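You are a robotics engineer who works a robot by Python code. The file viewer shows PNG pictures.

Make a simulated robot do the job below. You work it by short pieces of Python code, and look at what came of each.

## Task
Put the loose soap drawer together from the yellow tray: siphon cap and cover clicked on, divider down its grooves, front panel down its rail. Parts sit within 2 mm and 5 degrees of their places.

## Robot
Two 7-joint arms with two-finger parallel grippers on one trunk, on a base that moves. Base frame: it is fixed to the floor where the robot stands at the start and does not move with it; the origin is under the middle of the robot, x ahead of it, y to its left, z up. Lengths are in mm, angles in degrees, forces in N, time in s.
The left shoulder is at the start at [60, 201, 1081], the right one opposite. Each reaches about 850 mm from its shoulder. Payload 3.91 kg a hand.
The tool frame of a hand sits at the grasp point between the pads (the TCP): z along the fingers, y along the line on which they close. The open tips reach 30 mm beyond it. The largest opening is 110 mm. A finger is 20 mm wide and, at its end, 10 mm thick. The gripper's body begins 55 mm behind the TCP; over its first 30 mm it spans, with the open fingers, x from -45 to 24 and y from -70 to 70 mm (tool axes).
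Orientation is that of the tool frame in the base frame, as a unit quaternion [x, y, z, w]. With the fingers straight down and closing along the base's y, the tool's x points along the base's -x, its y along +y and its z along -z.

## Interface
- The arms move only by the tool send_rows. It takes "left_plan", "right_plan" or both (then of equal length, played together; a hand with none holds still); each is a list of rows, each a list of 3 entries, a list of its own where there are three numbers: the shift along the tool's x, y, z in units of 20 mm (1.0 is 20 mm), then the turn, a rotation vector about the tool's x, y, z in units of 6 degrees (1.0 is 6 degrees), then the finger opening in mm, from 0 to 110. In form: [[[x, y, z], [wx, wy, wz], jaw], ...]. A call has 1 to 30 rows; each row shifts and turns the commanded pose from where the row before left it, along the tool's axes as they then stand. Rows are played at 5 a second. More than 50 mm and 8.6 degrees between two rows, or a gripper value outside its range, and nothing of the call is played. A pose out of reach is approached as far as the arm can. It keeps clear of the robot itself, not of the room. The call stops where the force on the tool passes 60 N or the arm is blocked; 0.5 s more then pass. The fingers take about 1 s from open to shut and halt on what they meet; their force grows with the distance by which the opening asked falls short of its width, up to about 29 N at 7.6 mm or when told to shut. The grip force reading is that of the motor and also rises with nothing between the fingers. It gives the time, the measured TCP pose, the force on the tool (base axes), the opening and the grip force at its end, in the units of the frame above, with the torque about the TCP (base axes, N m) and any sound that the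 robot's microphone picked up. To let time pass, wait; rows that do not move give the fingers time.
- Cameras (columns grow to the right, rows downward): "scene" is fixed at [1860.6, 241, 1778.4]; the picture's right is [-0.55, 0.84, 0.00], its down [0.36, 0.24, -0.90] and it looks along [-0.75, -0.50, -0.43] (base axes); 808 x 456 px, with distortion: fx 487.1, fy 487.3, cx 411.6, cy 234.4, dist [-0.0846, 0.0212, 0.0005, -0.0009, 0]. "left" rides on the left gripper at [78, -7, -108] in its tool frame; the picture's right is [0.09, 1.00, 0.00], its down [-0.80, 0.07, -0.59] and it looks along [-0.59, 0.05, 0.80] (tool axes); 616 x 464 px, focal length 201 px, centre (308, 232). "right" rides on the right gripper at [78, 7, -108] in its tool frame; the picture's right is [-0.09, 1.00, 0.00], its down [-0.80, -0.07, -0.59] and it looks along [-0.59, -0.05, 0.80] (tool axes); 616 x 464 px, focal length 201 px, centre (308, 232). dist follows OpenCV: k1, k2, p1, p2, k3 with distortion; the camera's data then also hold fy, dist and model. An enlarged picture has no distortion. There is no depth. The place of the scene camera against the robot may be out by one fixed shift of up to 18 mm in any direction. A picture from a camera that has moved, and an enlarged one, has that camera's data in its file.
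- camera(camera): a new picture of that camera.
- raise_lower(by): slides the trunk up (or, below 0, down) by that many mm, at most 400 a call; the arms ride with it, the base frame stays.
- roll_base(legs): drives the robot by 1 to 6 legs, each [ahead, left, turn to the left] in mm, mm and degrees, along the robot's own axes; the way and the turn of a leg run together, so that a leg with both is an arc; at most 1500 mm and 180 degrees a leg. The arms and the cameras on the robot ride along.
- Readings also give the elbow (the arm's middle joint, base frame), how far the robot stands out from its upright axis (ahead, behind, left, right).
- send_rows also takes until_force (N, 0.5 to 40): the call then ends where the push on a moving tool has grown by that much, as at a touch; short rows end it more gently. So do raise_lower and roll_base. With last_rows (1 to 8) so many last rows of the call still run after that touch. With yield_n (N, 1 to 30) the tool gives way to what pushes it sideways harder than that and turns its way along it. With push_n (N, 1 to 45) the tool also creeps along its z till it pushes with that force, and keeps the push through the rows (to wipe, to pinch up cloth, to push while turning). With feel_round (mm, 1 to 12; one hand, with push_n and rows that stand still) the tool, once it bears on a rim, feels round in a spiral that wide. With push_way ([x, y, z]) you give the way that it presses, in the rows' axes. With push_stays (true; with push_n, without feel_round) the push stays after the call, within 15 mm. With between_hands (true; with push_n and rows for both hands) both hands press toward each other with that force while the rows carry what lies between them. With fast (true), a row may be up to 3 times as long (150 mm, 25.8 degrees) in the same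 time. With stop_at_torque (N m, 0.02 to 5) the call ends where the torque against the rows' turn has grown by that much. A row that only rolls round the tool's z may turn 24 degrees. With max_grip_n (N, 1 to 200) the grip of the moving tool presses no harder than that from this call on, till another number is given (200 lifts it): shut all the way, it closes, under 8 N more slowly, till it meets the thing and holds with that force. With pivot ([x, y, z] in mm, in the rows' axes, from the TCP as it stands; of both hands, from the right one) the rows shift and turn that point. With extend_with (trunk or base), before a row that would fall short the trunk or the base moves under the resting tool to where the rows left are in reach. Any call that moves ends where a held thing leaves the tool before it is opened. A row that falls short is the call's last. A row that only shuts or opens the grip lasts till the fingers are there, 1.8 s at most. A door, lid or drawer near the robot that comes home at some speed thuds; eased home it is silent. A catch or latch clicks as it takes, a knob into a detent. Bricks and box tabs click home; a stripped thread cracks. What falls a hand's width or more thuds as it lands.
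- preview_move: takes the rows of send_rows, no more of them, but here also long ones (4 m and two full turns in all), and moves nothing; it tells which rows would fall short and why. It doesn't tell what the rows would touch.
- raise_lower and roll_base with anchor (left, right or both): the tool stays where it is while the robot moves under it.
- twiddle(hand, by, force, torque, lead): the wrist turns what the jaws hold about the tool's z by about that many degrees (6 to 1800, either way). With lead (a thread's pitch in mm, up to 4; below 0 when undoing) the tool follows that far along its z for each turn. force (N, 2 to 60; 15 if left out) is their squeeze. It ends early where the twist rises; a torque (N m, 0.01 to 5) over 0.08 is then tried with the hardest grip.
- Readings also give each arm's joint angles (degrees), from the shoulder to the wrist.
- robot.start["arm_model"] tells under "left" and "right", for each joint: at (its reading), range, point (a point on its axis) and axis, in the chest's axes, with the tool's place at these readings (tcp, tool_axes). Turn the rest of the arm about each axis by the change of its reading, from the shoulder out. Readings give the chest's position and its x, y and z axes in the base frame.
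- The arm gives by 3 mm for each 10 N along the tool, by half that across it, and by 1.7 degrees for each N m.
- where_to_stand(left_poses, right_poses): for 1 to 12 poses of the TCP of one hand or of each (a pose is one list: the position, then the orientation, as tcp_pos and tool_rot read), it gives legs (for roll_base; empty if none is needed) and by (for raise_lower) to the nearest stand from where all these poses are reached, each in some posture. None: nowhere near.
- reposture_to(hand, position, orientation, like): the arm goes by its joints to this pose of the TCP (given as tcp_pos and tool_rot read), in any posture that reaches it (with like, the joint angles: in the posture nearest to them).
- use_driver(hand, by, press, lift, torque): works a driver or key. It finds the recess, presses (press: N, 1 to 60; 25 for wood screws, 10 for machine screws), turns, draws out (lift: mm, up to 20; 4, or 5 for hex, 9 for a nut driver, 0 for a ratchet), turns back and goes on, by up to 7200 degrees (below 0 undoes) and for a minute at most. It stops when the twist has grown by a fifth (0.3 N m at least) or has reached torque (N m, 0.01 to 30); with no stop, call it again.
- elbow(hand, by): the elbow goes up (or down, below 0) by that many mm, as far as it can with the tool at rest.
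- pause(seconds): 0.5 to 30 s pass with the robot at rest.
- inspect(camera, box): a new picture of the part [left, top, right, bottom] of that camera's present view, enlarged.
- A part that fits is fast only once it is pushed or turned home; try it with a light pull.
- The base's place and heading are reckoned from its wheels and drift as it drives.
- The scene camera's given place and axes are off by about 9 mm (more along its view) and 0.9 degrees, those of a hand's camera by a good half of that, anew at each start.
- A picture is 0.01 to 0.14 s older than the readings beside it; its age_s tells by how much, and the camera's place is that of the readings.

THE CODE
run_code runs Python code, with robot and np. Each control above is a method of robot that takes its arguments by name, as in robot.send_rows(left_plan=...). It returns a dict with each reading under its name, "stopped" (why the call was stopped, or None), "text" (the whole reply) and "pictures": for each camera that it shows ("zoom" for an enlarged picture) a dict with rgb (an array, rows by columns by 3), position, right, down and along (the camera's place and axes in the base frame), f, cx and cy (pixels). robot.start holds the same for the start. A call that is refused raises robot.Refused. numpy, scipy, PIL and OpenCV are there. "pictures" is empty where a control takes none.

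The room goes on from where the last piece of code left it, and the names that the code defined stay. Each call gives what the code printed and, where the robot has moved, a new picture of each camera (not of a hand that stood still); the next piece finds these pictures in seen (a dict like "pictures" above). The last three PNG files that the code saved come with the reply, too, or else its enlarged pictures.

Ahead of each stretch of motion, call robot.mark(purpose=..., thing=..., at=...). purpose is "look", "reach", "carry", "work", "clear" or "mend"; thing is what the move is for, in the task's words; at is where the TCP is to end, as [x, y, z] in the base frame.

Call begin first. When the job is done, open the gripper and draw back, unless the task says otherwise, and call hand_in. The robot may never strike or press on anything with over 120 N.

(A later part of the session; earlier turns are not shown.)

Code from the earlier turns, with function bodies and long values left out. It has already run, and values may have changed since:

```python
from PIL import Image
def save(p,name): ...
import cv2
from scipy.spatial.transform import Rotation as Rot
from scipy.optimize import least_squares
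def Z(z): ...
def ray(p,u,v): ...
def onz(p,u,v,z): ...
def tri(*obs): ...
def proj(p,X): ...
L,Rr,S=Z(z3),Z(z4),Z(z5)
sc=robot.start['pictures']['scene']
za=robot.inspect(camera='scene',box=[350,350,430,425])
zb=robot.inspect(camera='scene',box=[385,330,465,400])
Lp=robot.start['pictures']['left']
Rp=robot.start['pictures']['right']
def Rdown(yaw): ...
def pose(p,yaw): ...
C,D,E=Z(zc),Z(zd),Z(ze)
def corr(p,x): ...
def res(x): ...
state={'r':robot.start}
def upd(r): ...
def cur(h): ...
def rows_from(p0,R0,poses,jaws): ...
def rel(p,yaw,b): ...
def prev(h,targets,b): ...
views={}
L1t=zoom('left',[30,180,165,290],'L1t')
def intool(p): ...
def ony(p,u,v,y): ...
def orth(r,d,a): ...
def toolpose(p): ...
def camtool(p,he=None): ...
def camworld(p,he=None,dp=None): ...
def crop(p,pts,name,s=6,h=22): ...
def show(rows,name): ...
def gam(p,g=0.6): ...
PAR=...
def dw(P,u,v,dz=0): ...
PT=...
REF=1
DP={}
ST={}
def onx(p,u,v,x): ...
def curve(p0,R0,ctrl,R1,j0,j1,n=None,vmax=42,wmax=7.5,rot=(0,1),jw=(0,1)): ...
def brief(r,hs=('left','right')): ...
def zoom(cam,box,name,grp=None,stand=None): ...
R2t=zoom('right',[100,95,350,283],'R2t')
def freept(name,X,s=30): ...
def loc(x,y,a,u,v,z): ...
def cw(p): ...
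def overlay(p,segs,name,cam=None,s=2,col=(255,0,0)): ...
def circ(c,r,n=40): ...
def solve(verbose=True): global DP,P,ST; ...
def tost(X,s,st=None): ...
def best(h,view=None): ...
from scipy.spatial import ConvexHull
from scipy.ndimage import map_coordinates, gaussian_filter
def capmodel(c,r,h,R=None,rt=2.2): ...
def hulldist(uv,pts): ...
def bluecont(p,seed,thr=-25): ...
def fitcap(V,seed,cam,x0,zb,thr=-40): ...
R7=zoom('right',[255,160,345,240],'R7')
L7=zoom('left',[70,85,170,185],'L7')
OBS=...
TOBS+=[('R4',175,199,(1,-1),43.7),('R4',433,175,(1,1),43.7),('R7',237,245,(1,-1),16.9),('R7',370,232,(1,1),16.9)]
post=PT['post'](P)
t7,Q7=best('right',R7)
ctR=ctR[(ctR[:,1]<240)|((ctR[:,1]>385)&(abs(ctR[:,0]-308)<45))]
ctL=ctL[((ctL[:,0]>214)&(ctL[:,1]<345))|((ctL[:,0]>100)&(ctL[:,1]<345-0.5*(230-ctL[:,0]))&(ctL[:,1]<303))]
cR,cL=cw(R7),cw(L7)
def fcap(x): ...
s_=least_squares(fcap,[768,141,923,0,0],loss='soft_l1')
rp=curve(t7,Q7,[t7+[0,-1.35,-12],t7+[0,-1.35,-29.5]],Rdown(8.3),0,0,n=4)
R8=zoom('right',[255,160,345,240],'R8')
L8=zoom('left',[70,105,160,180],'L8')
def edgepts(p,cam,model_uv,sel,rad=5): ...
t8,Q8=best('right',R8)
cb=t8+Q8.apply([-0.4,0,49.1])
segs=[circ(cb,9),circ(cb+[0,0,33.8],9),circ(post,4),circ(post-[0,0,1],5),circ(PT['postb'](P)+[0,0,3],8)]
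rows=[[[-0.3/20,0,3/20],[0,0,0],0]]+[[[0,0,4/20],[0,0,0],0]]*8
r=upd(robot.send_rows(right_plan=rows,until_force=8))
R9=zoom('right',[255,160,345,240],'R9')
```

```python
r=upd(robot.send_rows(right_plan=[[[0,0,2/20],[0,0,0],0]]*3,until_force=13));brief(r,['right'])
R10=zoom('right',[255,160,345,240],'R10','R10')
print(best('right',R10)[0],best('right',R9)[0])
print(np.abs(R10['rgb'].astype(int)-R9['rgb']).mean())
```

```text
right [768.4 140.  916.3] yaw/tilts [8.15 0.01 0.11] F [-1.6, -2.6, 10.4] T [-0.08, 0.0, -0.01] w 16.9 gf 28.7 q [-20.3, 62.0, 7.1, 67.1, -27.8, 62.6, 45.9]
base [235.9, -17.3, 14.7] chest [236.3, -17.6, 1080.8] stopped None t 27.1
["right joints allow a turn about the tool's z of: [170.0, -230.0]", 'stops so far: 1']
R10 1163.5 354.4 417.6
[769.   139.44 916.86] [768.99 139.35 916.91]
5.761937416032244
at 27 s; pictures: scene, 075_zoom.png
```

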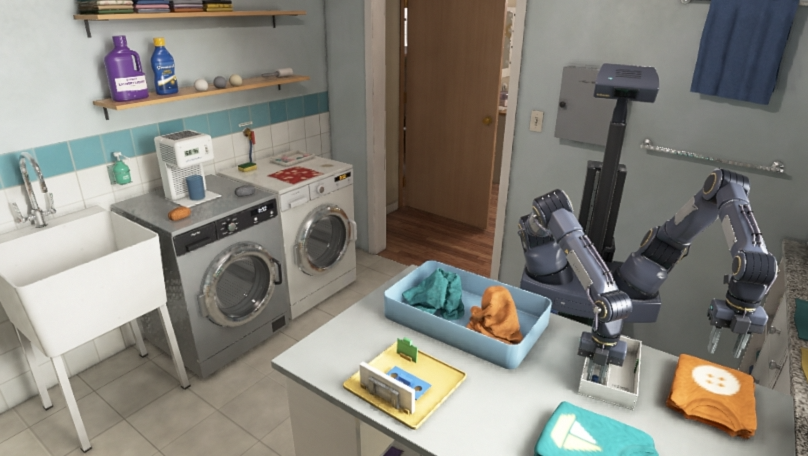

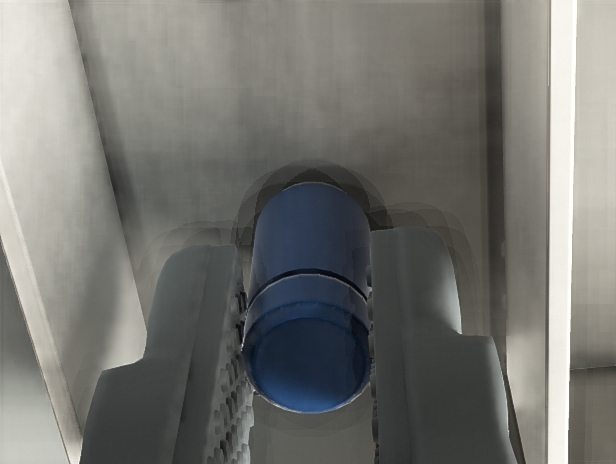

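```python
def ref(X,s): # from a stand's odometry frame to the reference frame
    if s==REF: return np.array(X,float)
    d=ST[s];a=-np.radians(d[2]);c=np.array([700,0,0]);Y=np.array(X,float)-c-[d[0],d[1],0]
    return c+np.array([Y[0]*np.cos(a)-Y[1]*np.sin(a),Y[0]*np.sin(a)+Y[1]*np.cos(a),Y[2]])
E['cam']='right';E['tcp']=Rr['tcp'];E['grp']='R0';Ec=cw(E)
Rp0=dict(Rp);Rp0.update(cam='right',tcp=Rr['tcp'],grp='R0');Lp0=dict(Lp);Lp0.update(cam='left',tcp=L['tcp'],grp='L0')
TZ=P['zt']-P['H']
tc=ref(onz(Ec,216,370,TZ),0);wc=ref(onz(Ec,179,364,0),0);leg=ref(onz(Ec,188,384,0),0)
print('table z',TZ,'corner',tc,'edge',ref(onz(cw(Lp0),250,180,TZ),0),ref(onz(cw(Lp0),503,210,TZ),0),'washer',wc,ref(onz(Ec,62,203,0),0),'cab',ref(onz(Ec,432,248,0),0),ref(onz(Ec,514,244,0),0))
Zb=Z(zb)
obs=[(C,394,118,ref((365.4,93.2-60,1160),0)),(C,527,150,ref((365.4,93.2+60,1160),0)),(C,62,115,ref((374.6,-241.1-60,1079.8),0)),(C,170,142,ref((374.6,-241.1+60,1079.8),0)),
(S,310,23,PT['c00'](P)),(S,558,85,PT['c01'](P)),(S,547,353,PT['c11'](P)),(S,258,269,PT['c10'](P)),(S,324,275,PT['post'](P)),(D,621,84,tc),(D,222,301,wc),(D,189,321,leg),
(Zb,551,248,PT['cap'](P)),(Zb,214,231,PT['cv00'](P)),(Zb,447,355,PT['cv01'](P))]
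def res(x):
    r=[]
    for p,u,v,X in obs:
        o,d=ray(corr(p,x),u,v);w=np.array(X)-o;r+=list((w-d*(w@d))/(1.5 if X[2]>100 else 15))
    return np.r_[r,x[:3]/15,x[3:]/0.9]
s_=least_squares(res,np.zeros(6),loss='soft_l1');xs=s_.x;print(xs,np.linalg.norm(s_.fun[:-6].reshape(-1,3),axis=1))
Cc=corr(C,xs);Dc=corr(D,xs);scc=corr(sc,xs);Ac=corr(Z(za),xs);Bc=corr(Zb,xs)
print('table far corner',onz(Dc,357,265,TZ),onz(Dc,621,84,TZ),'cab',onz(Dc,400,450,0))
for z in (830,850,870): print(z,onz(Cc,173,237,z),onz(Cc,569,347,z),onz(Cc,360,310,z))
print('washers',[onz(scc,u,v,0) for u,v in [(203,379),(291,325),(356,285),(376,254),(88,452),(187,388)]])
print('basket',[onz(scc,u,v,z) for u,v in [(532,290),(545,280),(585,285)] for z in (250,350)])
c1=cw(L1t)
print('panel top',tri((c1,120,373),(Ac,243,71)),tri((c1,421,447),(Ac,554,243)))
print('div top',tri((c1,57,164),(Bc,226,52),(cw(R2t),47,174)),tri((c1,209,205),(Bc,355,113),(cw(R2t),238,192)))
```

```text
table z 860.2313530345083 corner [ 463.31 -623.16  860.23] edge [477.8  -32.24 860.23] [496.4  606.47 860.23] washer [  828.06 -1680.29     0.  ] [  297.24 -1646.48     0.  ] cab [ 514.61 -607.01    0.  ] [ 526.58 -347.63    0.  ]
[ -4.86  12.58 -21.02   0.82   0.96  -0.23] [0.19 1.3  0.13 1.66 0.57 0.83 0.67 0.41 0.38 3.22 1.   0.98 0.33 0.61 0.72]
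table far corner [1163.01 -641.48  860.23] [ 466.81 -626.63  860.23] cab [ 883.82 -934.28    0.  ]
830 [ 110.52 -232.59  830.  ] [102.96 230.2  830.  ] [157.72  11.98 830.  ]
850 [ 148.15 -222.11  850.  ] [140.76 230.7  850.  ] [194.34  17.19 850.  ]
870 [ 185.79 -211.62  870.  ] [178.56 231.2  870.  ] [230.96  22.4  870.  ]
washers [array([  810.02, -1681.  ,    -0.  ]), array([  201.45, -1654.71,     0.  ]), array([ -393.5 , -1629.36,     0.  ]), array([ -848.6 , -1797.24,     0.  ]), array([ 1403.01, -1692.13,     0.  ]), array([  899.84, -1690.16,     0.  ])]
basket [array([-627.5 , -469.13,  250.  ]), array([-462.77, -421.18,  350.  ]), array([-787.98, -443.92,  250.  ]), array([-612.6 , -397.65,  350.  ]), array([-871.73, -216.44,  250.  ]), array([-690.79, -185.26,  350.  ])]
panel top (array([1090.6 , -373.41,  936.59]), array([0.59, 0.59])) (array([1104.66, -205.36,  939.06]), array([0.01, 0.01]))
div top (array([ 937.24, -371.59,  916.42]), array([0.26, 0.13, 0.14])) (array([ 941.07, -301.79,  916.72]), array([0.53, 0.25, 0.51]))
at 27 s; pictures: none, as the robot has not moved
```

```python
def b2w(p,b=None):
    b=b or state['r']['robot x, y, heading'];return Rot.from_euler('z',b[2],degrees=True).apply(p)+[b[0],b[1],0]
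tr=b2w([450,-190,1110]);tl=b2w([450,200,1110]);print(tr,tl)
robot.mark(purpose='clear',thing='siphon cap',at=[float(x) for x in tr])
r=upd(robot.send_rows(right_plan=[[[0,0,-3/20],[0,0,0],0],[[0,0,-2/20],[0,0,0],22],[[0,0,0],[0,0,0],27]]));brief(r,['right'])
p0,R0=best('right');pl,Rl=cur('left')
assert r['right_grip_width']>23
rp=curve(p0,R0,[p0+[0,0,130],p0+[0,0,190],tr],Rdown(14.7),27,40,jw=(0.3,1))
lp=curve(pl,Rl,[tl],Rdown(14.7),44,44,n=len(rp))
r=upd(robot.send_rows(left_plan=lp,right_plan=rp));brief(r)
Lb=zoom('left',[170,60,300,215],'Lb')
Rb=zoom('right',[380,40,560,230],'Rb')
```

```text
[ 719.38  -86.89 1110.  ] [ 620.42  290.34 1110.  ]
right [767.7 141.2 915.2] yaw/tilts [ 8.15  0.   -0.  ] F [0.3, -0.1, 0.1] T [-0.03, 0.02, -0.02] w 27.1 gf 0.0 q [-20.6, 62.1, 7.0, 67.0, -27.8, 62.6, 46.1]
base [236.0, -17.2, 14.7] chest [238.4, -16.9, 1082.0] stopped None t 27.9
["right joints allow a turn about the tool's z of: [170.0, -230.0]", 'stops so far: 1']
left [ 620.   289.1 1111.7] yaw/tilts [14.48 -0.07  0.36] F [0.4, 0.2, 0.5] T [0.0, 0.02, 0.02] w 44.0 gf 0.0 q [-21.1, 17.8, -11.6, 91.5, -17.2, 75.1, 14.7]
right [ 720.8  -88.4 1108.1] yaw/tilts [15.06  0.26  0.2 ] F [0.4, 0.3, 0.0] T [0.0, 0.01, -0.02] w 39.0 gf 0.0 q [-7.3, 18.8, 7.3, 91.0, -22.1, 76.6, 20.2]
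base [235.9, -17.3, 14.7] chest [237.6, -18.2, 1080.7] stopped None t 31.4
["left joints allow a turn about the tool's z of: [190.0, -220.0]", "right joints allow a turn about the tool's z of: [160.0, -220.0]", 'stops so far: 1']
Lb 600.5 526.5 514.9
Rb 489.9 -87.6 468.9
at 31 s; pictures: scene, right, left, 080_zoom.png, 081_zoom.png
```

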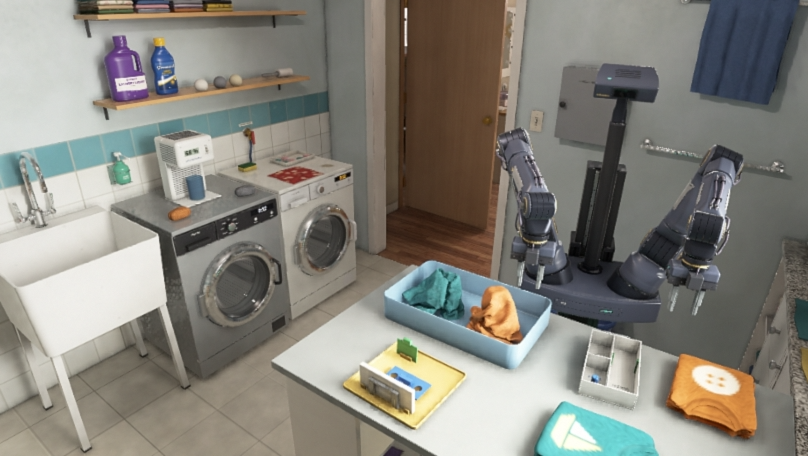

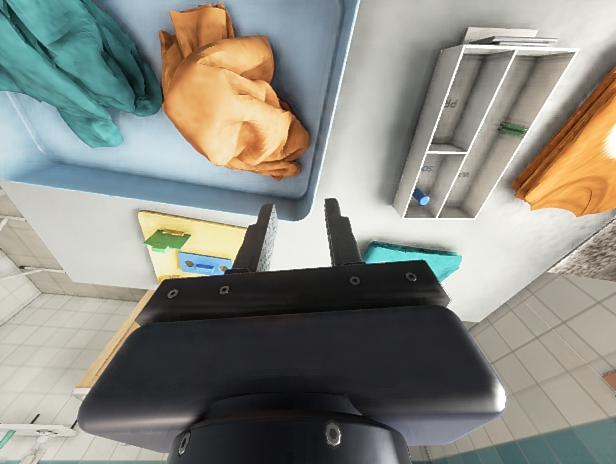

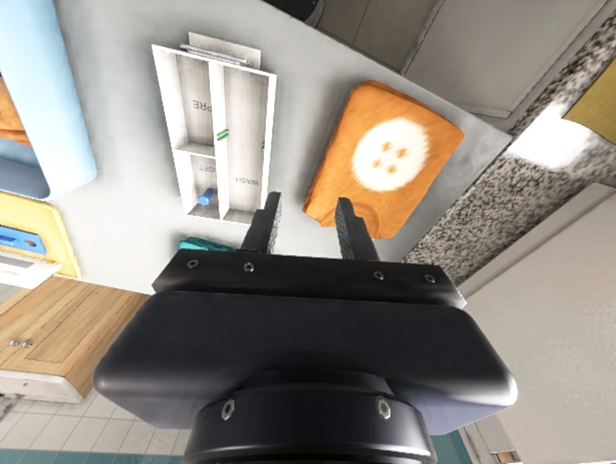

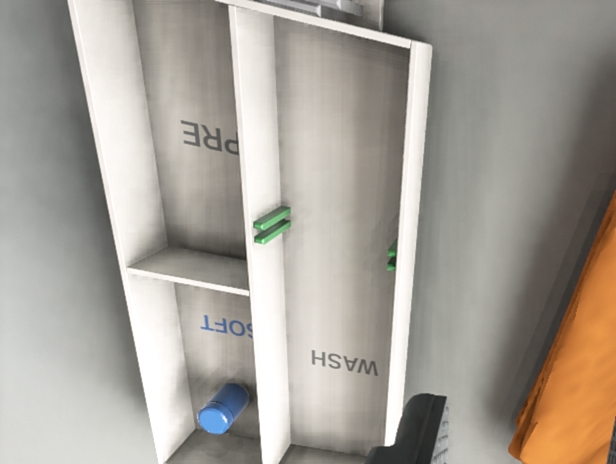

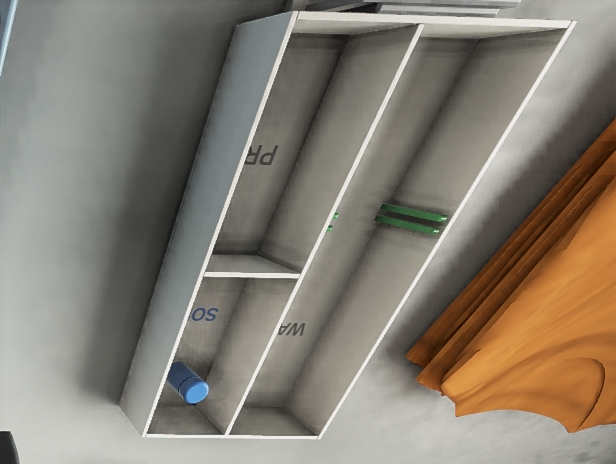

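```python
Lb2=zoom('left',[170,22,280,85],'Lb2')
Rb2=zoom('right',[455,15,585,75],'Rb2')
def leg(a,b):
    th=np.radians(b[2]-a[2]);d=Rot.from_euler('z',-(np.radians(a[2])+th/2)).apply([b[0]-a[0],b[1]-a[1],0])
    k=1 if abs(th)<1e-6 else (th/2)/np.sin(th/2);return [float(d[0]*k),float(d[1]*k),float(b[2]-a[2])]
def sweep(a,l,n=30):
    out=[];x=np.array(a,float)
    for i in range(n):
        h=np.radians(x[2]+l[2]/n/2);x=x+[(l[0]*np.cos(h)-l[1]*np.sin(h))/n,(l[0]*np.sin(h)+l[1]*np.cos(h))/n,l[2]/n];out.append(x)
    return out
ang=np.linspace(0,np.pi/2,8)
outl=np.vstack([np.c_[sx*(L_-110+110*np.cos(ang)),sy*(150+110*np.sin(ang))] for sx,L_ in((1,245),(-1,287)) for sy in(1,-1)]+[np.c_[np.full(9,245),np.linspace(-150,150,9)]])
chest=np.array([[150,235],[150,-235],[200,0],[188,120],[188,-120],[170,-180],[170,180]])
table=np.array([[463,-623],[1163,-645],[1200,600],[497,620]],np.float32);cab=np.array([[514,-607],[1130,-627],[1140,-365],[526,-347]],np.float32)
def clr(x,pts,poly):
    w=Rot.from_euler('z',x[2],degrees=True).apply(np.c_[pts,0*pts[:,0]])[:,:2]+x[:2]
    return min(-cv2.pointPolygonTest(poly,(float(a),float(b)),True) for a,b in w)
def route(ws):
    legs=[leg(a,b) for a,b in zip(ws,ws[1:])]
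    for a,l in zip(ws,legs):
        sw=sweep(a,l);print(np.round(l),'end',sw[-1]);print(' base-table',[int(clr(x,outl,table)) for x in sw[::2]]);print(' base-cab',[int(clr(x,outl,cab)) for x in sw[::2]]);print(' chest',[int(clr(x,chest,table)) for x in sw[::2]])
    return legs
b0=state['r']['robot x, y, heading']
print(clr(np.array(b0),outl,table),clr(np.array(b0),chest,table))
legs=route([b0,(120,-900,35),(1060,-915,88.3)])
```

```text
Lb2 1123.4 772.8 1231.6
Rb2 950.6 -696.6 1099.3
-37.840811813538544 29.489475988522898
[-479. -756.   20.] end [ 120.   -900.01   35.  ]
 base-table [-30, -17, -6, 3, 12, 19, 26, 31, 34, 41, 58, 86, 116, 147, 178]
 base-cab [122, 90, 69, 61, 67, 73, 78, 82, 85, 92, 111, 139, 168, 198, 229]
 chest [36, 48, 59, 68, 75, 81, 86, 89, 99, 107, 120, 143, 176, 194, 223]
[ 449. -865.   53.] end [1060.04 -915.     88.3 ]
 base-table [181, 154, 130, 108, 92, 85, 88, 93, 95, 95, 89, 81, 70, 56, 38]
 base-cab [231, 204, 179, 155, 133, 117, 111, 111, 113, 112, 107, 99, 88, 73, 55]
 chest [230, 214, 188, 167, 159, 152, 153, 152, 158, 161, 156, 146, 132, 114, 87]
at 31 s; pictures: 083_zoom.png, 084_zoom.png
```

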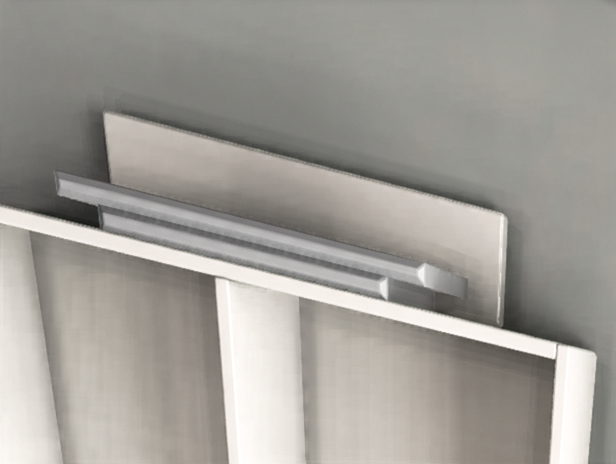

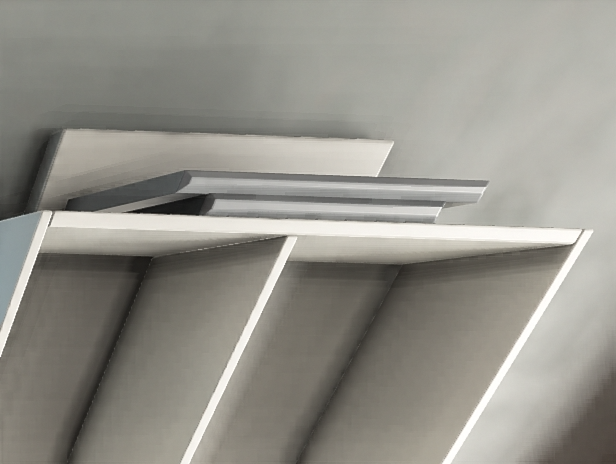

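```python
legs=route([b0,(70,-900,35),(1060,-915,88.3)])
robot.mark(purpose='reach',thing='front panel and cover',at=[1098,-289,950])
r=upd(robot.roll_base(legs=legs));brief(r)
```

```text
[-524. -735.   20.] end [  70.   -900.01   35.  ]
 base-table [-29, -12, 1, 15, 27, 38, 47, 56, 63, 71, 90, 119, 152, 185, 219]
 base-cab [123, 94, 77, 73, 82, 91, 100, 108, 114, 124, 143, 171, 203, 235, 269]
 chest [38, 53, 68, 80, 90, 100, 108, 114, 125, 137, 155, 176, 209, 236, 264]
[ 474. -911.   53.] end [1060.04 -915.     88.3 ]
 base-table [220, 191, 163, 138, 115, 100, 96, 100, 102, 101, 95, 86, 74, 58, 39]
 base-cab [270, 240, 211, 185, 160, 138, 123, 118, 119, 118, 112, 103, 91, 75, 56]
 chest [265, 241, 223, 195, 176, 170, 162, 162, 165, 167, 162, 150, 136, 117, 88]
left [ 867.1 -456.5 1111.1] yaw/tilts [90.32  0.32  0.16] F [0.5, -0.4, 0.9] T [-0.04, 0.0, 0.01] w 44.0 gf 0.1 q [-21.0, 17.7, -11.7, 91.6, -17.2, 75.1, 14.6]
right [1258.4 -451.1 1107.9] yaw/tilts [90.97  0.24 -0.08] F [-0.2, 0.5, 0.5] T [-0.01, 0.02, 0.0] w 39.0 gf 0.0 q [-7.4, 18.8, 7.3, 91.1, -22.1, 76.5, 20.3]
base [1077.6, -905.4, 90.6] chest [1073.9, -903.1, 1081.9] stopped None t 41.1
['stops so far: 1', 'cut short: leg 2']
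at 41 s; pictures: scene, right, left
```

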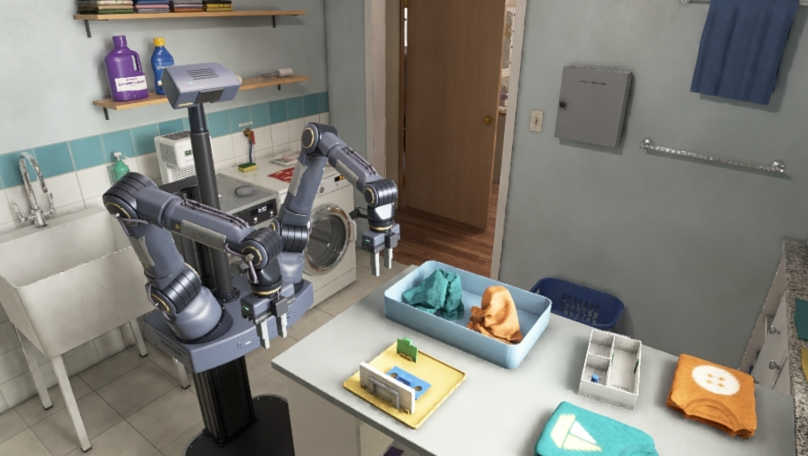

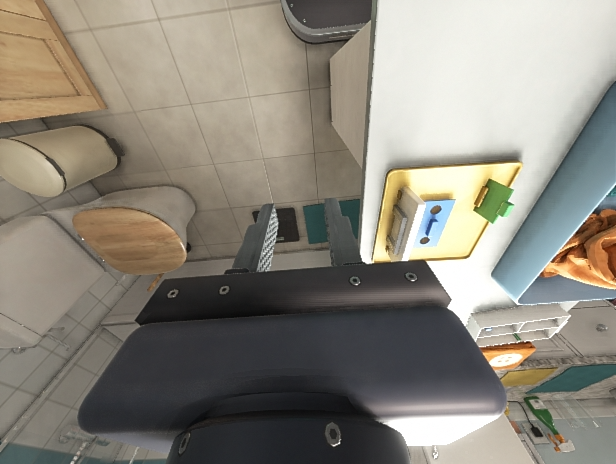

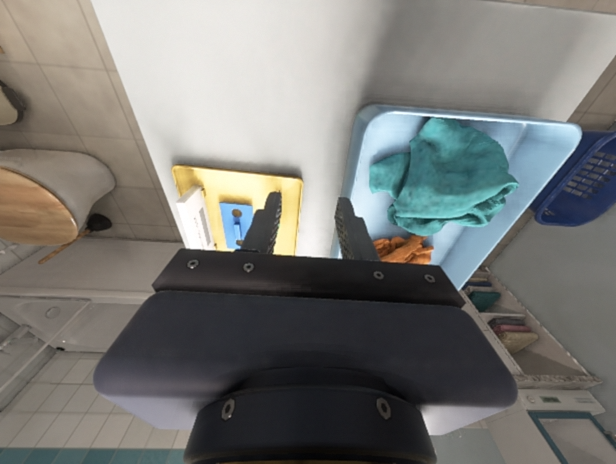

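```python
print(r['text'][-400:]);STAND=2
Rc_=zoom('right',[375,170,525,270],'Rc')
Rc2=zoom('right',[378,180,468,265],'Rc2')
Lc=zoom('left',[168,170,278,255],'Lc')
```

```text
0
right_joint angles: [-7.4, 18.8, 7.3, 91.1, -22.1, 76.5, 20.3]
right_elbow: [1372.6, -733.4, 1386.3]
trunk travel left (down, up): [-525.0, 65.0]
robot x, y, heading: [1077.6, -905.4, 90.6]
stands out: [502.0, 287.0, 343.0, 368.0]
chest position: [1073.9, -903.1, 1081.9]
chest axes: [[-0.0102, 0.9999, -0.0016], [-0.9999, -0.0102, -0.0003], [-0.0004, 0.0016, 1.0]]
stops so far: 1
cut short: leg 2
Rc 823.8 -275.1 281.3
Rc2 1095.1 -319.8 283.9
Lc 1095.1 772.0 338.4
at 41 s; pictures: 087_zoom.png, 088_zoom.png, 089_zoom.png
```

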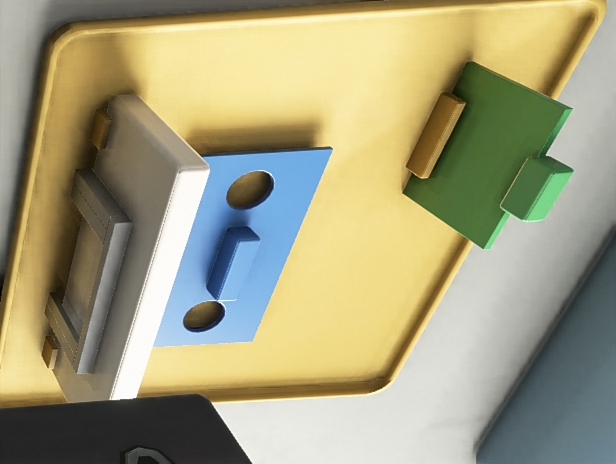

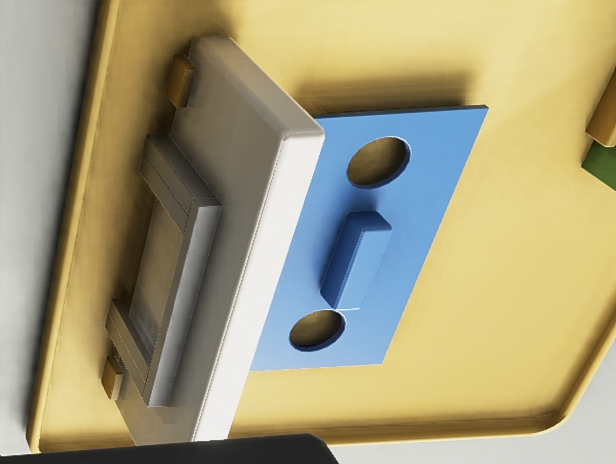

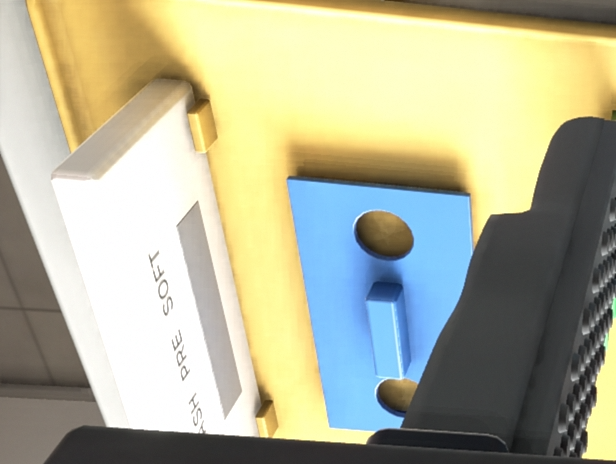

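```python
for n,sv,top in [('et0',-1,1),('et1',1,1),('eb0',-1,0),('eb1',1,0)]:
    PT[n]=lambda P,sv=sv,top=top:loc(P['dvx'],P['dvy'],P['dva'],1.5,sv*P['dvw']/2,P['trz']+top*P['dvh'])
OBS+=[('Rc',332,149,'cv00',1.5),('Rc',252,342,'cv01',1.5),('Rc2',489,108,'cv00',1.5),('Rc2',383,364,'cv01',1.5),('Lc',288,179,'cv10',1.5),('Lc',470,196,'cv00',1.5),('Lc',330,428,'cv11',1.5),
('Rc',567,110,'et0',2.5),('Rc',484,249,'et1',2),('Rc',467,63,'eb0',2),('Rc',402,190,'eb1',2),('R2t',47,170,'dt0',2),('R2t',238,188,'dt1',2)]
PAR['dvh']=[51,4]
sol=solve()
def cwr(p): # camera in the reference frame
    q=cw(p);s=p['stand']
    if s!=REF:
        R=Rot.from_euler('z',-ST[s][2],degrees=True);q['position']=ref(q['position'],s)
        for k in('right','down','along'): q[k]=R.apply(q[k])
    return q
a,b_=cwr(Rc2),cwr(Lc);Ac=corr(Z(za),xs)
print('top near +x',tri((a,281,137),(b_,52,177)),'top near -x',tri((a,325,134),(b_,97,180)))
print('bottom',tri((a,193,37),(b_,155,78)),tri((a,231,36),(b_,189,82)))
print('chan top near outer',tri((a,199,207),(Ac,278,171)),'inner',tri((a,221,206),(Ac,292,162)))
print('chan top far outer',tri((a,146,406),(Ac,448,268)),'inner',tri((a,169,406),(Ac,460,258)))
print('chan bot near outer',tri((a,148,135),(Ac,279,259)),'far',tri((a,107,324),(Ac,447,360)))
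print('cover handle',tri((a,362,229),(b_,367,298)),tri((a,391,231),(b_,399,300)),tri((a,333,308),(b_,377,377)))
print('holes',tri((a,378,163),(b_,384,235)),onz(a,378,163,P['cvz']),onz(a,317,331,P['cvz']))
```

```text
ox=569.9(0.5) oy=78.1(0.6) hd=8.2(0.1) zt=908.9(1.0) W=138.7(0.4) Lg=239.2(0.6) mv=64.5(0.3) cu=119.7(0.5) pu=204.2(0.5) pv=32.8(0.4) ph=18.8(0.6) H=49.3(0.8) t=3.0(0.2) fw=9.6(0.1) fz=30.6(0.5) capx=948.8(0.9) capy=-200.3(0.6) capz=899.0(1.7) trz=864.9(1.5) dvx=940.4(1.0) dvy=-336.8(0.9) dva=-3.0(0.8) dvw=68.4(0.7) dvh=53.0(0.9) cvx=1027.0(1.2) cvy=-278.0(0.7) cva=-2.7(0.4) cvl=120.4(0.8) cvw=65.8(0.8) cvz=875.0(1.6) fo=0.9(0.1)
HE {'left': array([ 2.54,  0.1 , -9.38,  0.35,  0.16,  0.14]), 'right': array([ 5.75,  6.23, -5.65, -0.45,  0.16,  0.44])} [0.42 0.36 0.71 0.1  0.13 0.08 0.45 0.34 0.74 0.11 0.13 0.08]
ST {0: array([-1.37, -4.3 , -0.25]), 2: array([-5.06,  3.91, -1.14])}
{'L0': [0.3, 0.2, 0.2], 'L1': [0.3, 0.9, -0.3], 'L2': [0.0, -0.3, 0.3], 'L7': [0.2, 0.4, -0.2], 'Lc': [2.3, -1.9, -0.2], 'R0': [0.0, 0.1, 0.5], 'R1': [0.5, -0.3, 0.3], 'R2': [-0.1, 0.3, -0.3], 'R4': [-0.2, 0.4, -0.1], 'R7': [-0.4, -0.2, -0.3], 'Rc': [1.2, -0.7, -1.0]}
big [('R0', 'c11', [2.2, 1.3]), ('L1t', 'cap', [0.4, 2.0]), ('L1t', 'cv01', [-1.7, 2.0]), ('L1t', 'cv10', [2.3, 0.7]), ('R2t', 'cv01', [0.8, -2.6]), ('R2t', 'cv10', [2.2, -0.2]), ('Rc', 'cv00', [2.3, -2.8]), ('Rc', 'cv01', [-6.3, 0.7]), ('Rc2', 'cv00', [1.9, -3.6]), ('Rc2', 'cv01', [-9.8, 1.3]), ('Lc', 'cv10', [-2.2, -1.8]), ('Lc', 'cv11', [-2.1, -1.4]), ('Rc', 'et1', [-4.9, 1.5]), ('Rc', 'eb0', [0.6, -2.1]), ('Rc', 'eb1', [-3.1, 1.1]), ('R2t', 'dt0', [-0.5, 3.0]), ('R2t', 'dt1', [-1.6, 3.2])] rms 1.364561546439568
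top near +x (array([1098.38, -366.33,  937.26]), array([2.86, 2.86])) top near -x (array([1085.43, -366.05,  936.61]), array([2.73, 2.73]))
bottom (array([1098.46, -368.29,  868.89]), array([3.4, 3.4])) (array([1086.2 , -368.3 ,  870.06]), array([3.27, 3.27]))
chan top near outer (array([1113.54, -333.  ,  922.68]), array([4.53, 4.53])) inner (array([1105.67, -332.11,  921.79]), array([4.08, 4.08]))
chan top far outer (array([1114.01, -245.21,  918.96]), array([6.22, 6.22])) inner (array([1105.86, -244.73,  918.67]), array([6.61, 6.61]))
chan bot near outer (array([1113.44, -333.05,  874.59]), array([4.77, 4.77])) far (array([1113.28, -244.93,  869.45]), array([6.78, 6.78]))
cover handle (array([1030.  , -295.91,  888.2 ]), array([1.03, 1.03])) (array([1018.6 , -294.29,  886.99]), array([1.62, 1.62])) (array([1030.92, -260.21,  890.01]), array([0.19, 0.19]))
holes (array([1024.35, -316.25,  875.83]), array([1.3, 1.3])) [1023.28 -314.22  874.99] [1023.33 -236.33  874.99]
at 41 s; pictures: none, as the robot has not moved
```

```python
for V in (Rc_,Rc2,Lc): print(toolpose(V)[2:],V['age_s'],V['position'],V['along'])
print(r['pictures']['right']['position'],r['pictures']['right']['along'])
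segs=[[PT[n](P) for n in('cv00','cv01','cv11','cv10','cv00')],[PT[n](P) for n in('eb0','eb1','et1','et0','eb0')]]
overlay(Rc_,segs,'a.png',cam=cwr(Rc_));overlay(Lc,segs,'b.png',cam=cwr(Lc));print(sol.status,sol.nfev)
```

```text
(array([2.28, 2.2 , 1.62]), array([-0.03, -0.04,  0.14])) 0.049 [1255.6 -526.8 1217.7] [ 0.04  0.59 -0.81]
(array([2.28, 2.2 , 1.62]), array([-0.03, -0.04,  0.14])) 0.049 [1255.6 -526.8 1217.7] [ 0.04  0.59 -0.81]
(array([ 0.94,  0.54, -0.37]), array([0.02, 0.04, 0.05])) 0.024 [ 876.2 -534.3 1218.4] [-0.06  0.59 -0.8 ]
Traceback (most recent call last):
  File "code38", line 2, in <module>
    print(r['pictures']['right']['position'],r['pictures']['right']['along'])
          ~~~~~~~~~~~~~^^^^^^^^^
KeyError: 'right'
at 41 s; pictures: none, as the robot has not moved
```

```python
segs=[[PT[n](P) for n in('cv00','cv01','cv11','cv10','cv00')],[PT[n](P) for n in('eb0','eb1','et1','et0','eb0')]]
overlay(Rc_,segs,'a.png',cam=cwr(Rc_));overlay(Lc,segs,'b.png',cam=cwr(Lc));print(sol.status,sol.nfev,DP['Rc'],DP['Lc'])
```

```text
0 15 [ 1.17 -0.69 -1.01 -0.08 -0.7  -0.05] [ 2.3  -1.89 -0.18 -0.08 -0.66 -2.67]
at 41 s; pictures: a.png, b.png
```

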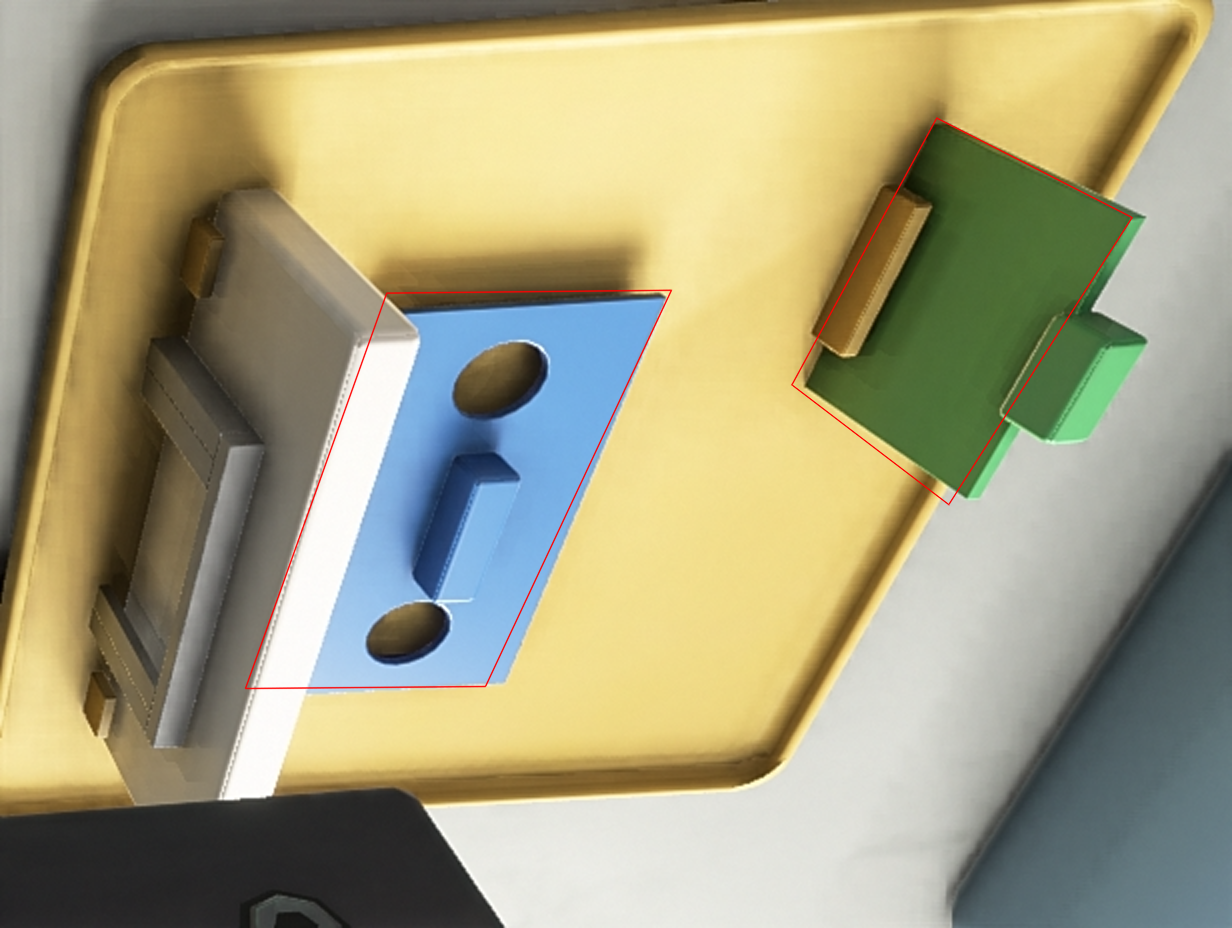

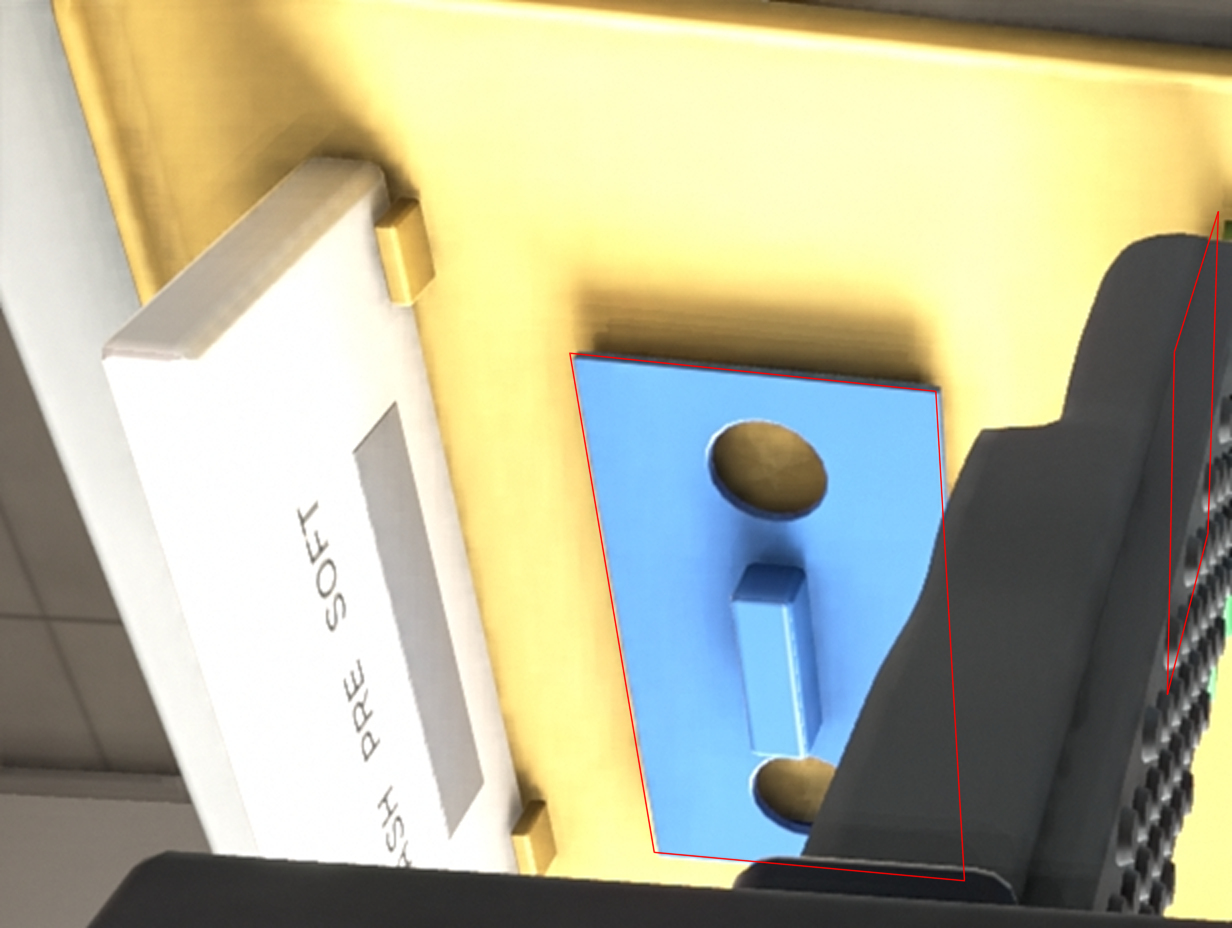

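```python
import time
_ls=least_squares
def least_squares(f,x0,**k):
    if k.get('max_nfev')==15: return _ls(f,x0,method='lm',max_nfev=12*(len(x0)+1),xtol=1e-5,ftol=1e-5)
    return _ls(f,x0,**k)
DP['Rc']*=0;DP['Lc']*=0
t0=time.time();sol=solve();print(time.time()-t0,sol.status)
a,b_=cwr(Rc2),cwr(Lc)
print('top near +x',tri((a,281,137),(b_,52,177)),'top near -x',tri((a,325,134),(b_,97,180)))
print('bottom',tri((a,193,37),(b_,155,78)),tri((a,231,36),(b_,189,82)))
print('chan top near outer',tri((a,199,207),(Ac,278,171)),'inner',tri((a,221,206),(Ac,292,162)))
print('chan top far outer',tri((a,146,406),(Ac,448,268)),'inner',tri((a,169,406),(Ac,460,258)))
print('chan bot near outer',tri((a,148,135),(Ac,279,259)),'far',tri((a,107,324),(Ac,447,360)))
print('cover handle',tri((a,362,229),(b_,367,298)),tri((a,391,231),(b_,399,300)),tri((a,333,308),(b_,377,377)))
print('holes',tri((a,378,163),(b_,384,235)),onz(a,378,163,P['cvz']),onz(a,317,331,P['cvz']))
```

```text
ox=570.5(0.5) oy=78.8(0.5) hd=8.3(0.1) zt=909.4(0.9) W=139.0(0.4) Lg=239.4(0.6) mv=64.5(0.3) cu=119.8(0.4) pu=204.5(0.5) pv=32.9(0.3) ph=18.9(0.5) H=49.2(0.7) t=3.0(0.2) fw=9.6(0.1) fz=30.1(0.3) capx=949.3(0.8) capy=-200.2(0.5) capz=898.6(1.4) trz=864.5(1.2) dvx=940.4(0.8) dvy=-336.7(0.8) dva=-3.7(0.5) dvw=68.9(0.6) dvh=51.9(0.7) cvx=1030.4(1.0) cvy=-279.7(0.6) cva=-3.5(0.3) cvl=121.7(0.5) cvw=65.8(0.6) cvz=872.2(1.1) fo=0.8(0.1)
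HE {'left': array([ 3.05, -0.68, -9.37,  0.13, -0.09, -0.01]), 'right': array([ 6.19,  5.69, -5.66, -0.66, -0.09,  0.43])} [0.39 0.3  0.55 0.09 0.11 0.07 0.39 0.28 0.58 0.08 0.11 0.08]
ST {0: array([-1.02, -4.04, -0.43]), 2: array([-42.15,  -4.93,   2.72])}
{'L0': [0.1, 0.1, 0.1], 'L1': [-0.1, 0.7, -0.2], 'L2': [-0.1, -0.6, 0.6], 'L7': [0.0, 0.1, -0.0], 'Lc': [0.0, -0.3, -0.1], 'R0': [-0.1, -0.0, 0.1], 'R1': [0.3, -0.6, -0.2], 'R2': [-0.2, 0.1, -0.2], 'R4': [0.1, -0.2, 0.1], 'R7': [-0.1, 0.4, -0.2], 'Rc': [-0.0, 0.3, 0.0]}
big [('L1t', 'db0', [-0.3, -1.9]), ('R2t', 'db1', [-0.6, -1.9]), ('L1t', 'cv01', [-0.5, 2.6]), ('R2t', 'dt1', [-0.2, 2.8])] rms 0.6455974797068306
2.406636953353882 4
top near +x (array([1101.26, -374.53,  933.73]), array([0.12, 0.12])) top near -x (array([1088.2 , -373.9 ,  933.63]), array([0.01, 0.01]))
bottom (array([1100.82, -376.24,  864.46]), array([0.11, 0.11])) (array([1088.44, -375.9 ,  866.19]), array([0.04, 0.04]))
chan top near outer (array([1112.03, -338.28,  913.95]), array([0.26, 0.26])) inner (array([1104.14, -337.13,  913.38]), array([0.5, 0.5]))
chan top far outer (array([1117.97, -247.34,  913.56]), array([0.46, 0.46])) inner (array([1109.8 , -246.59,  913.58]), array([0.17, 0.17]))
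chan bot near outer (array([1111.74, -338.93,  865.12]), array([0.2, 0.2])) far (array([1116.86, -247.82,  863.3 ]), array([0.1, 0.1]))
cover handle (array([1034.84, -298.78,  883.94]), array([0.07, 0.07])) (array([1023.38, -296.73,  883.05]), array([0.77, 0.77])) (array([1037.21, -261.02,  884.29]), array([0.58, 0.58]))
holes (array([1028.22, -319.9 ,  872.35]), array([0.02, 0.02])) [1028.1  -319.76  872.2 ] [1033.2  -239.63  872.2 ]
at 41 s; pictures: none, as the robot has not moved
```

```python
pc_=tost(np.array([1100.,-291.5,934.5]),2);yawp=90-3.6+ST[2][2];print(pc_,yawp)
robot.mark(purpose='reach',thing='front panel',at=[float(pc_[0]),float(pc_[1]),946])
p0,R0=best('left',Lc)
lp=curve(p0,R0,[(pc_[0]-40,pc_[1]-40,1090),(pc_[0],pc_[1],1050),(pc_[0],pc_[1],990)],Rdown(yawp),44,40)
pv=robot.preview_move(left_plan=lp)['text'];print(len(lp),pv)
assert 'every row' in pv
r=upd(robot.send_rows(left_plan=lp));brief(r)
Ld=zoom('left',[215,40,400,262],'Ld')
Rd=zoom('right',[378,180,488,270],'Rd')
```

```text
[1071.23 -277.13  934.5 ] 89.1195629486806
11 every row is in reach
left [1072.2 -276.7  991.3] yaw/tilts [89.35  0.24  0.24] F [0.3, 0.2, -1.1] T [-0.04, 0.03, -0.01] w 41.2 gf 0.0 q [-24.7, 67.7, -7.1, 39.5, -12.4, 80.6, 23.2]
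right [1260.2 -449.9 1107.7] yaw/tilts [90.97  0.32 -0.  ] F [0.5, -0.2, -0.2] T [0.0, -0.02, 0.01] w 39.0 gf 0.1 q [-7.4, 18.7, 7.3, 91.2, -22.1, 76.5, 20.4]
base [1077.4, -905.4, 90.6] chest [1074.9, -901.8, 1080.4] stopped None t 43.8
["left joints allow a turn about the tool's z of: [200.0, -160.0]", 'stops so far: 1']
Ld 419.3 309.0 401.3
Rd 1034.2 -336.4 268.1
at 44 s; pictures: scene, left, 092_zoom.png, 093_zoom.png
```

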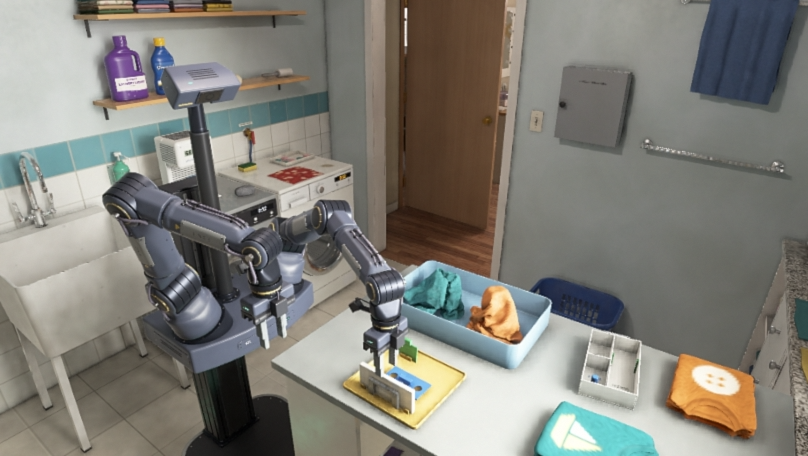

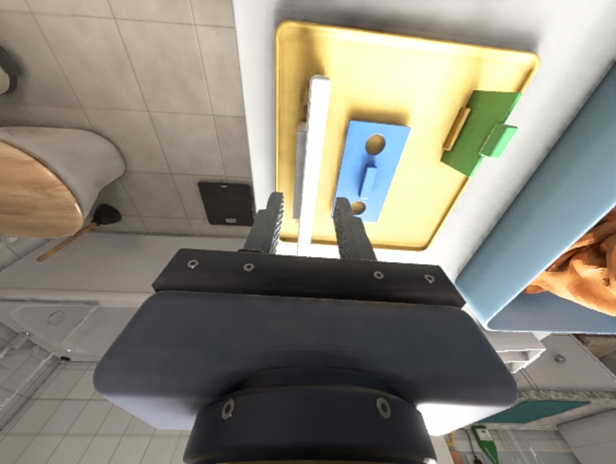

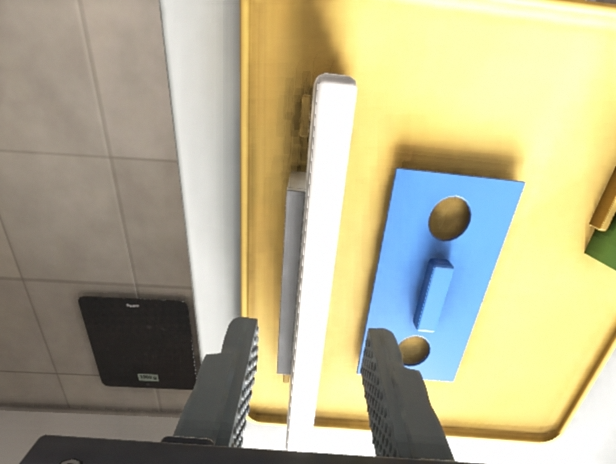

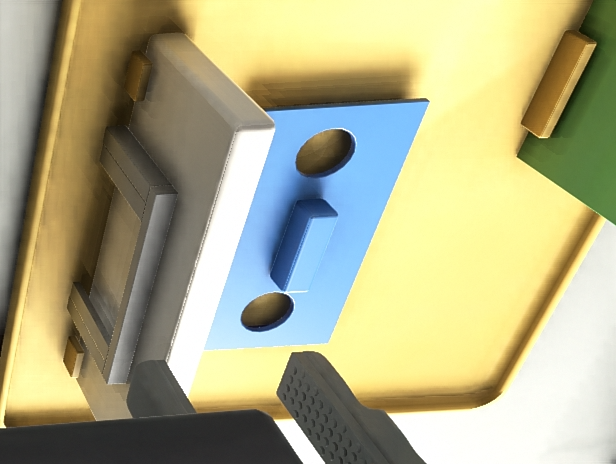

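```python
PAR.update(pnx=[1100,10],pny=[-291.5,10],pna=[-3.6,3],pnl=[170,5],pnt=[14,2],pnh=[70,4],chw=[91,4],chd=[9,2],chh=[49,4],pnr=[2.5,1])
def pl_(P,u,v,z): return loc(P['pnx'],P['pny'],P['pna'],u,v,P['trz']+z)
for n,(o,sv,top) in dict(chno=(1,-1,1),chni=(0,-1,1),chfo=(1,1,1),chfi=(0,1,1),chnb=(1,-1,0),chfb=(1,1,0)).items():
    PT[n]=lambda P,o=o,sv=sv,top=top:pl_(P,P['pnt']/2+o*P['chd'],sv*P['chw']/2,top*P['chh'])
OBS+=[('Ld',397,169,'cv10',1.2),('Ld',524,183,'cv00',1.2),('Ld',453,381,'cv01',1.2),('Ld',357,373,'cv11',1.5),('Ld',287,190,'chno',1.5),('Ld',277,373,'chfo',1.5),('Ld',290,172,'chnb',1.5),
('Rc2',199,207,'chno',1.5),('Rc2',221,206,'chni',1.5),('Rc2',146,406,'chfo',1.5),('Rc2',169,406,'chfi',1.5),('Rc2',148,135,'chnb',1.5),('Rc2',107,324,'chfb',2)]
sol=solve(False)
sph=np.array([[np.cos(a)*np.cos(b),np.sin(a)*np.cos(b),np.sin(b)] for a in np.linspace(0,np.pi/2,5) for b in np.linspace(0,np.pi/2,5)])
def rbox(hx,hy,hz,rr): return np.vstack([(np.array([hx-rr,hy-rr,hz-rr])+rr*sph)*[sx,sy,sz] for sx in(-1,1) for sy in(-1,1) for sz in(-1,1)])
def panelpts(P): return Rot.from_euler('z',P['pna'],degrees=True).apply(rbox(P['pnt']/2,P['pnl']/2,P['pnh']/2,P['pnr']))+[P['pnx'],P['pny'],P['trz']+P['pnh']/2]
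def drawhull(p,cam,ptsl,segs,name,dots=None,s=2):
    im=cv2.resize(np.asarray(p['rgb']),None,fx=s,fy=s,interpolation=cv2.INTER_CUBIC).copy()
    for pts in ptsl:
        uv=proj(cam,pts);H=uv[ConvexHull(uv).vertices]*s;cv2.polylines(im,[np.round(H*16).astype(np.int32)],True,(255,0,0),1,cv2.LINE_AA,4)
    for sg in segs: cv2.polylines(im,[np.round(proj(cam,np.array(sg))*s*16).astype(np.int32)],False,(255,0,255),1,cv2.LINE_AA,4)
    if dots is not None:
        for d in dots: cv2.circle(im,(int(d[0]*s),int(d[1]*s)),1,(0,255,0),-1)
    Image.fromarray(im).save(name)
sel={'Ld':lambda u,v:(u>325 and v<400) or (v<92) or (v>385 and v<412 and u<300),'Rc2':lambda u,v:(u>205 and v<420) ,'Lc':lambda u,v:(v<400 and u<110) or v<90,'L1t':lambda u,v:v>335 and u<470}
EP={}
for it in range(2):
    cams={n:cwr(views[n]) for n in sel}
    for n in sel: EP[n]=edgepts(views[n],cams[n],proj(cams[n],panelpts(P)),sel[n],rad=5 if it==0 else 3)
    keys=['pnx','pny','pna','pnl','pnt','pnh','pnr']
    def fp(x):
        Q=dict(P);Q.update(zip(keys,x));return np.concatenate([hulldist(proj(cams[n],panelpts(Q)),EP[n]) for n in sel])
    s_=_ls(fp,[P[k] for k in keys],loss='soft_l1',f_scale=0.5);print(dict(zip(keys,s_.x.round(2))),np.median(np.abs(s_.fun)))
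    if it==0: print({k:round(P[k],2) for k in keys+['chw','chd','chh','trz']})
    P.update(zip(keys,s_.x))
ch=[[PT[n](P) for n in('chni','chno','chfo','chfi','chni')],[PT[n](P) for n in('chno','chnb','chfb','chfo')]]
drawhull(Ld,cams['Ld'],[panelpts(P)],ch,'a.png',EP['Ld']);drawhull(Rc2,cams['Rc2'],[panelpts(P)],ch,'b.png',EP['Rc2'])
print(ST,DP['Ld'])
```

```text
{'pnx': np.float64(1100.36), 'pny': np.float64(-291.66), 'pna': np.float64(-3.6), 'pnl': np.float64(172.01), 'pnt': np.float64(14.43), 'pnh': np.float64(72.56), 'pnr': np.float64(4.93)} 0.35384765186222467
{'pnx': np.float64(1100.74), 'pny': np.float64(-292.15), 'pna': np.float64(-3.51), 'pnl': np.float64(170.0), 'pnt': np.float64(14.02), 'pnh': np.float64(70.0), 'pnr': np.float64(2.5), 'chw': np.float64(91.0), 'chd': np.float64(7.62), 'chh': np.float64(49.47), 'trz': np.float64(864.27)}
{'pnx': np.float64(1100.36), 'pny': np.float64(-291.66), 'pna': np.float64(-3.61), 'pnl': np.float64(172.09), 'pnt': np.float64(14.49), 'pnh': np.float64(72.67), 'pnr': np.float64(5.16)} 0.3179603041179462
{0: array([-0.85, -3.9 , -0.43]), 2: array([-42.4 ,  -4.3 ,   2.68])} [ 0.16 -0.22  0.04 -0.    0.    0.  ]
at 44 s; pictures: a.png, b.png
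```

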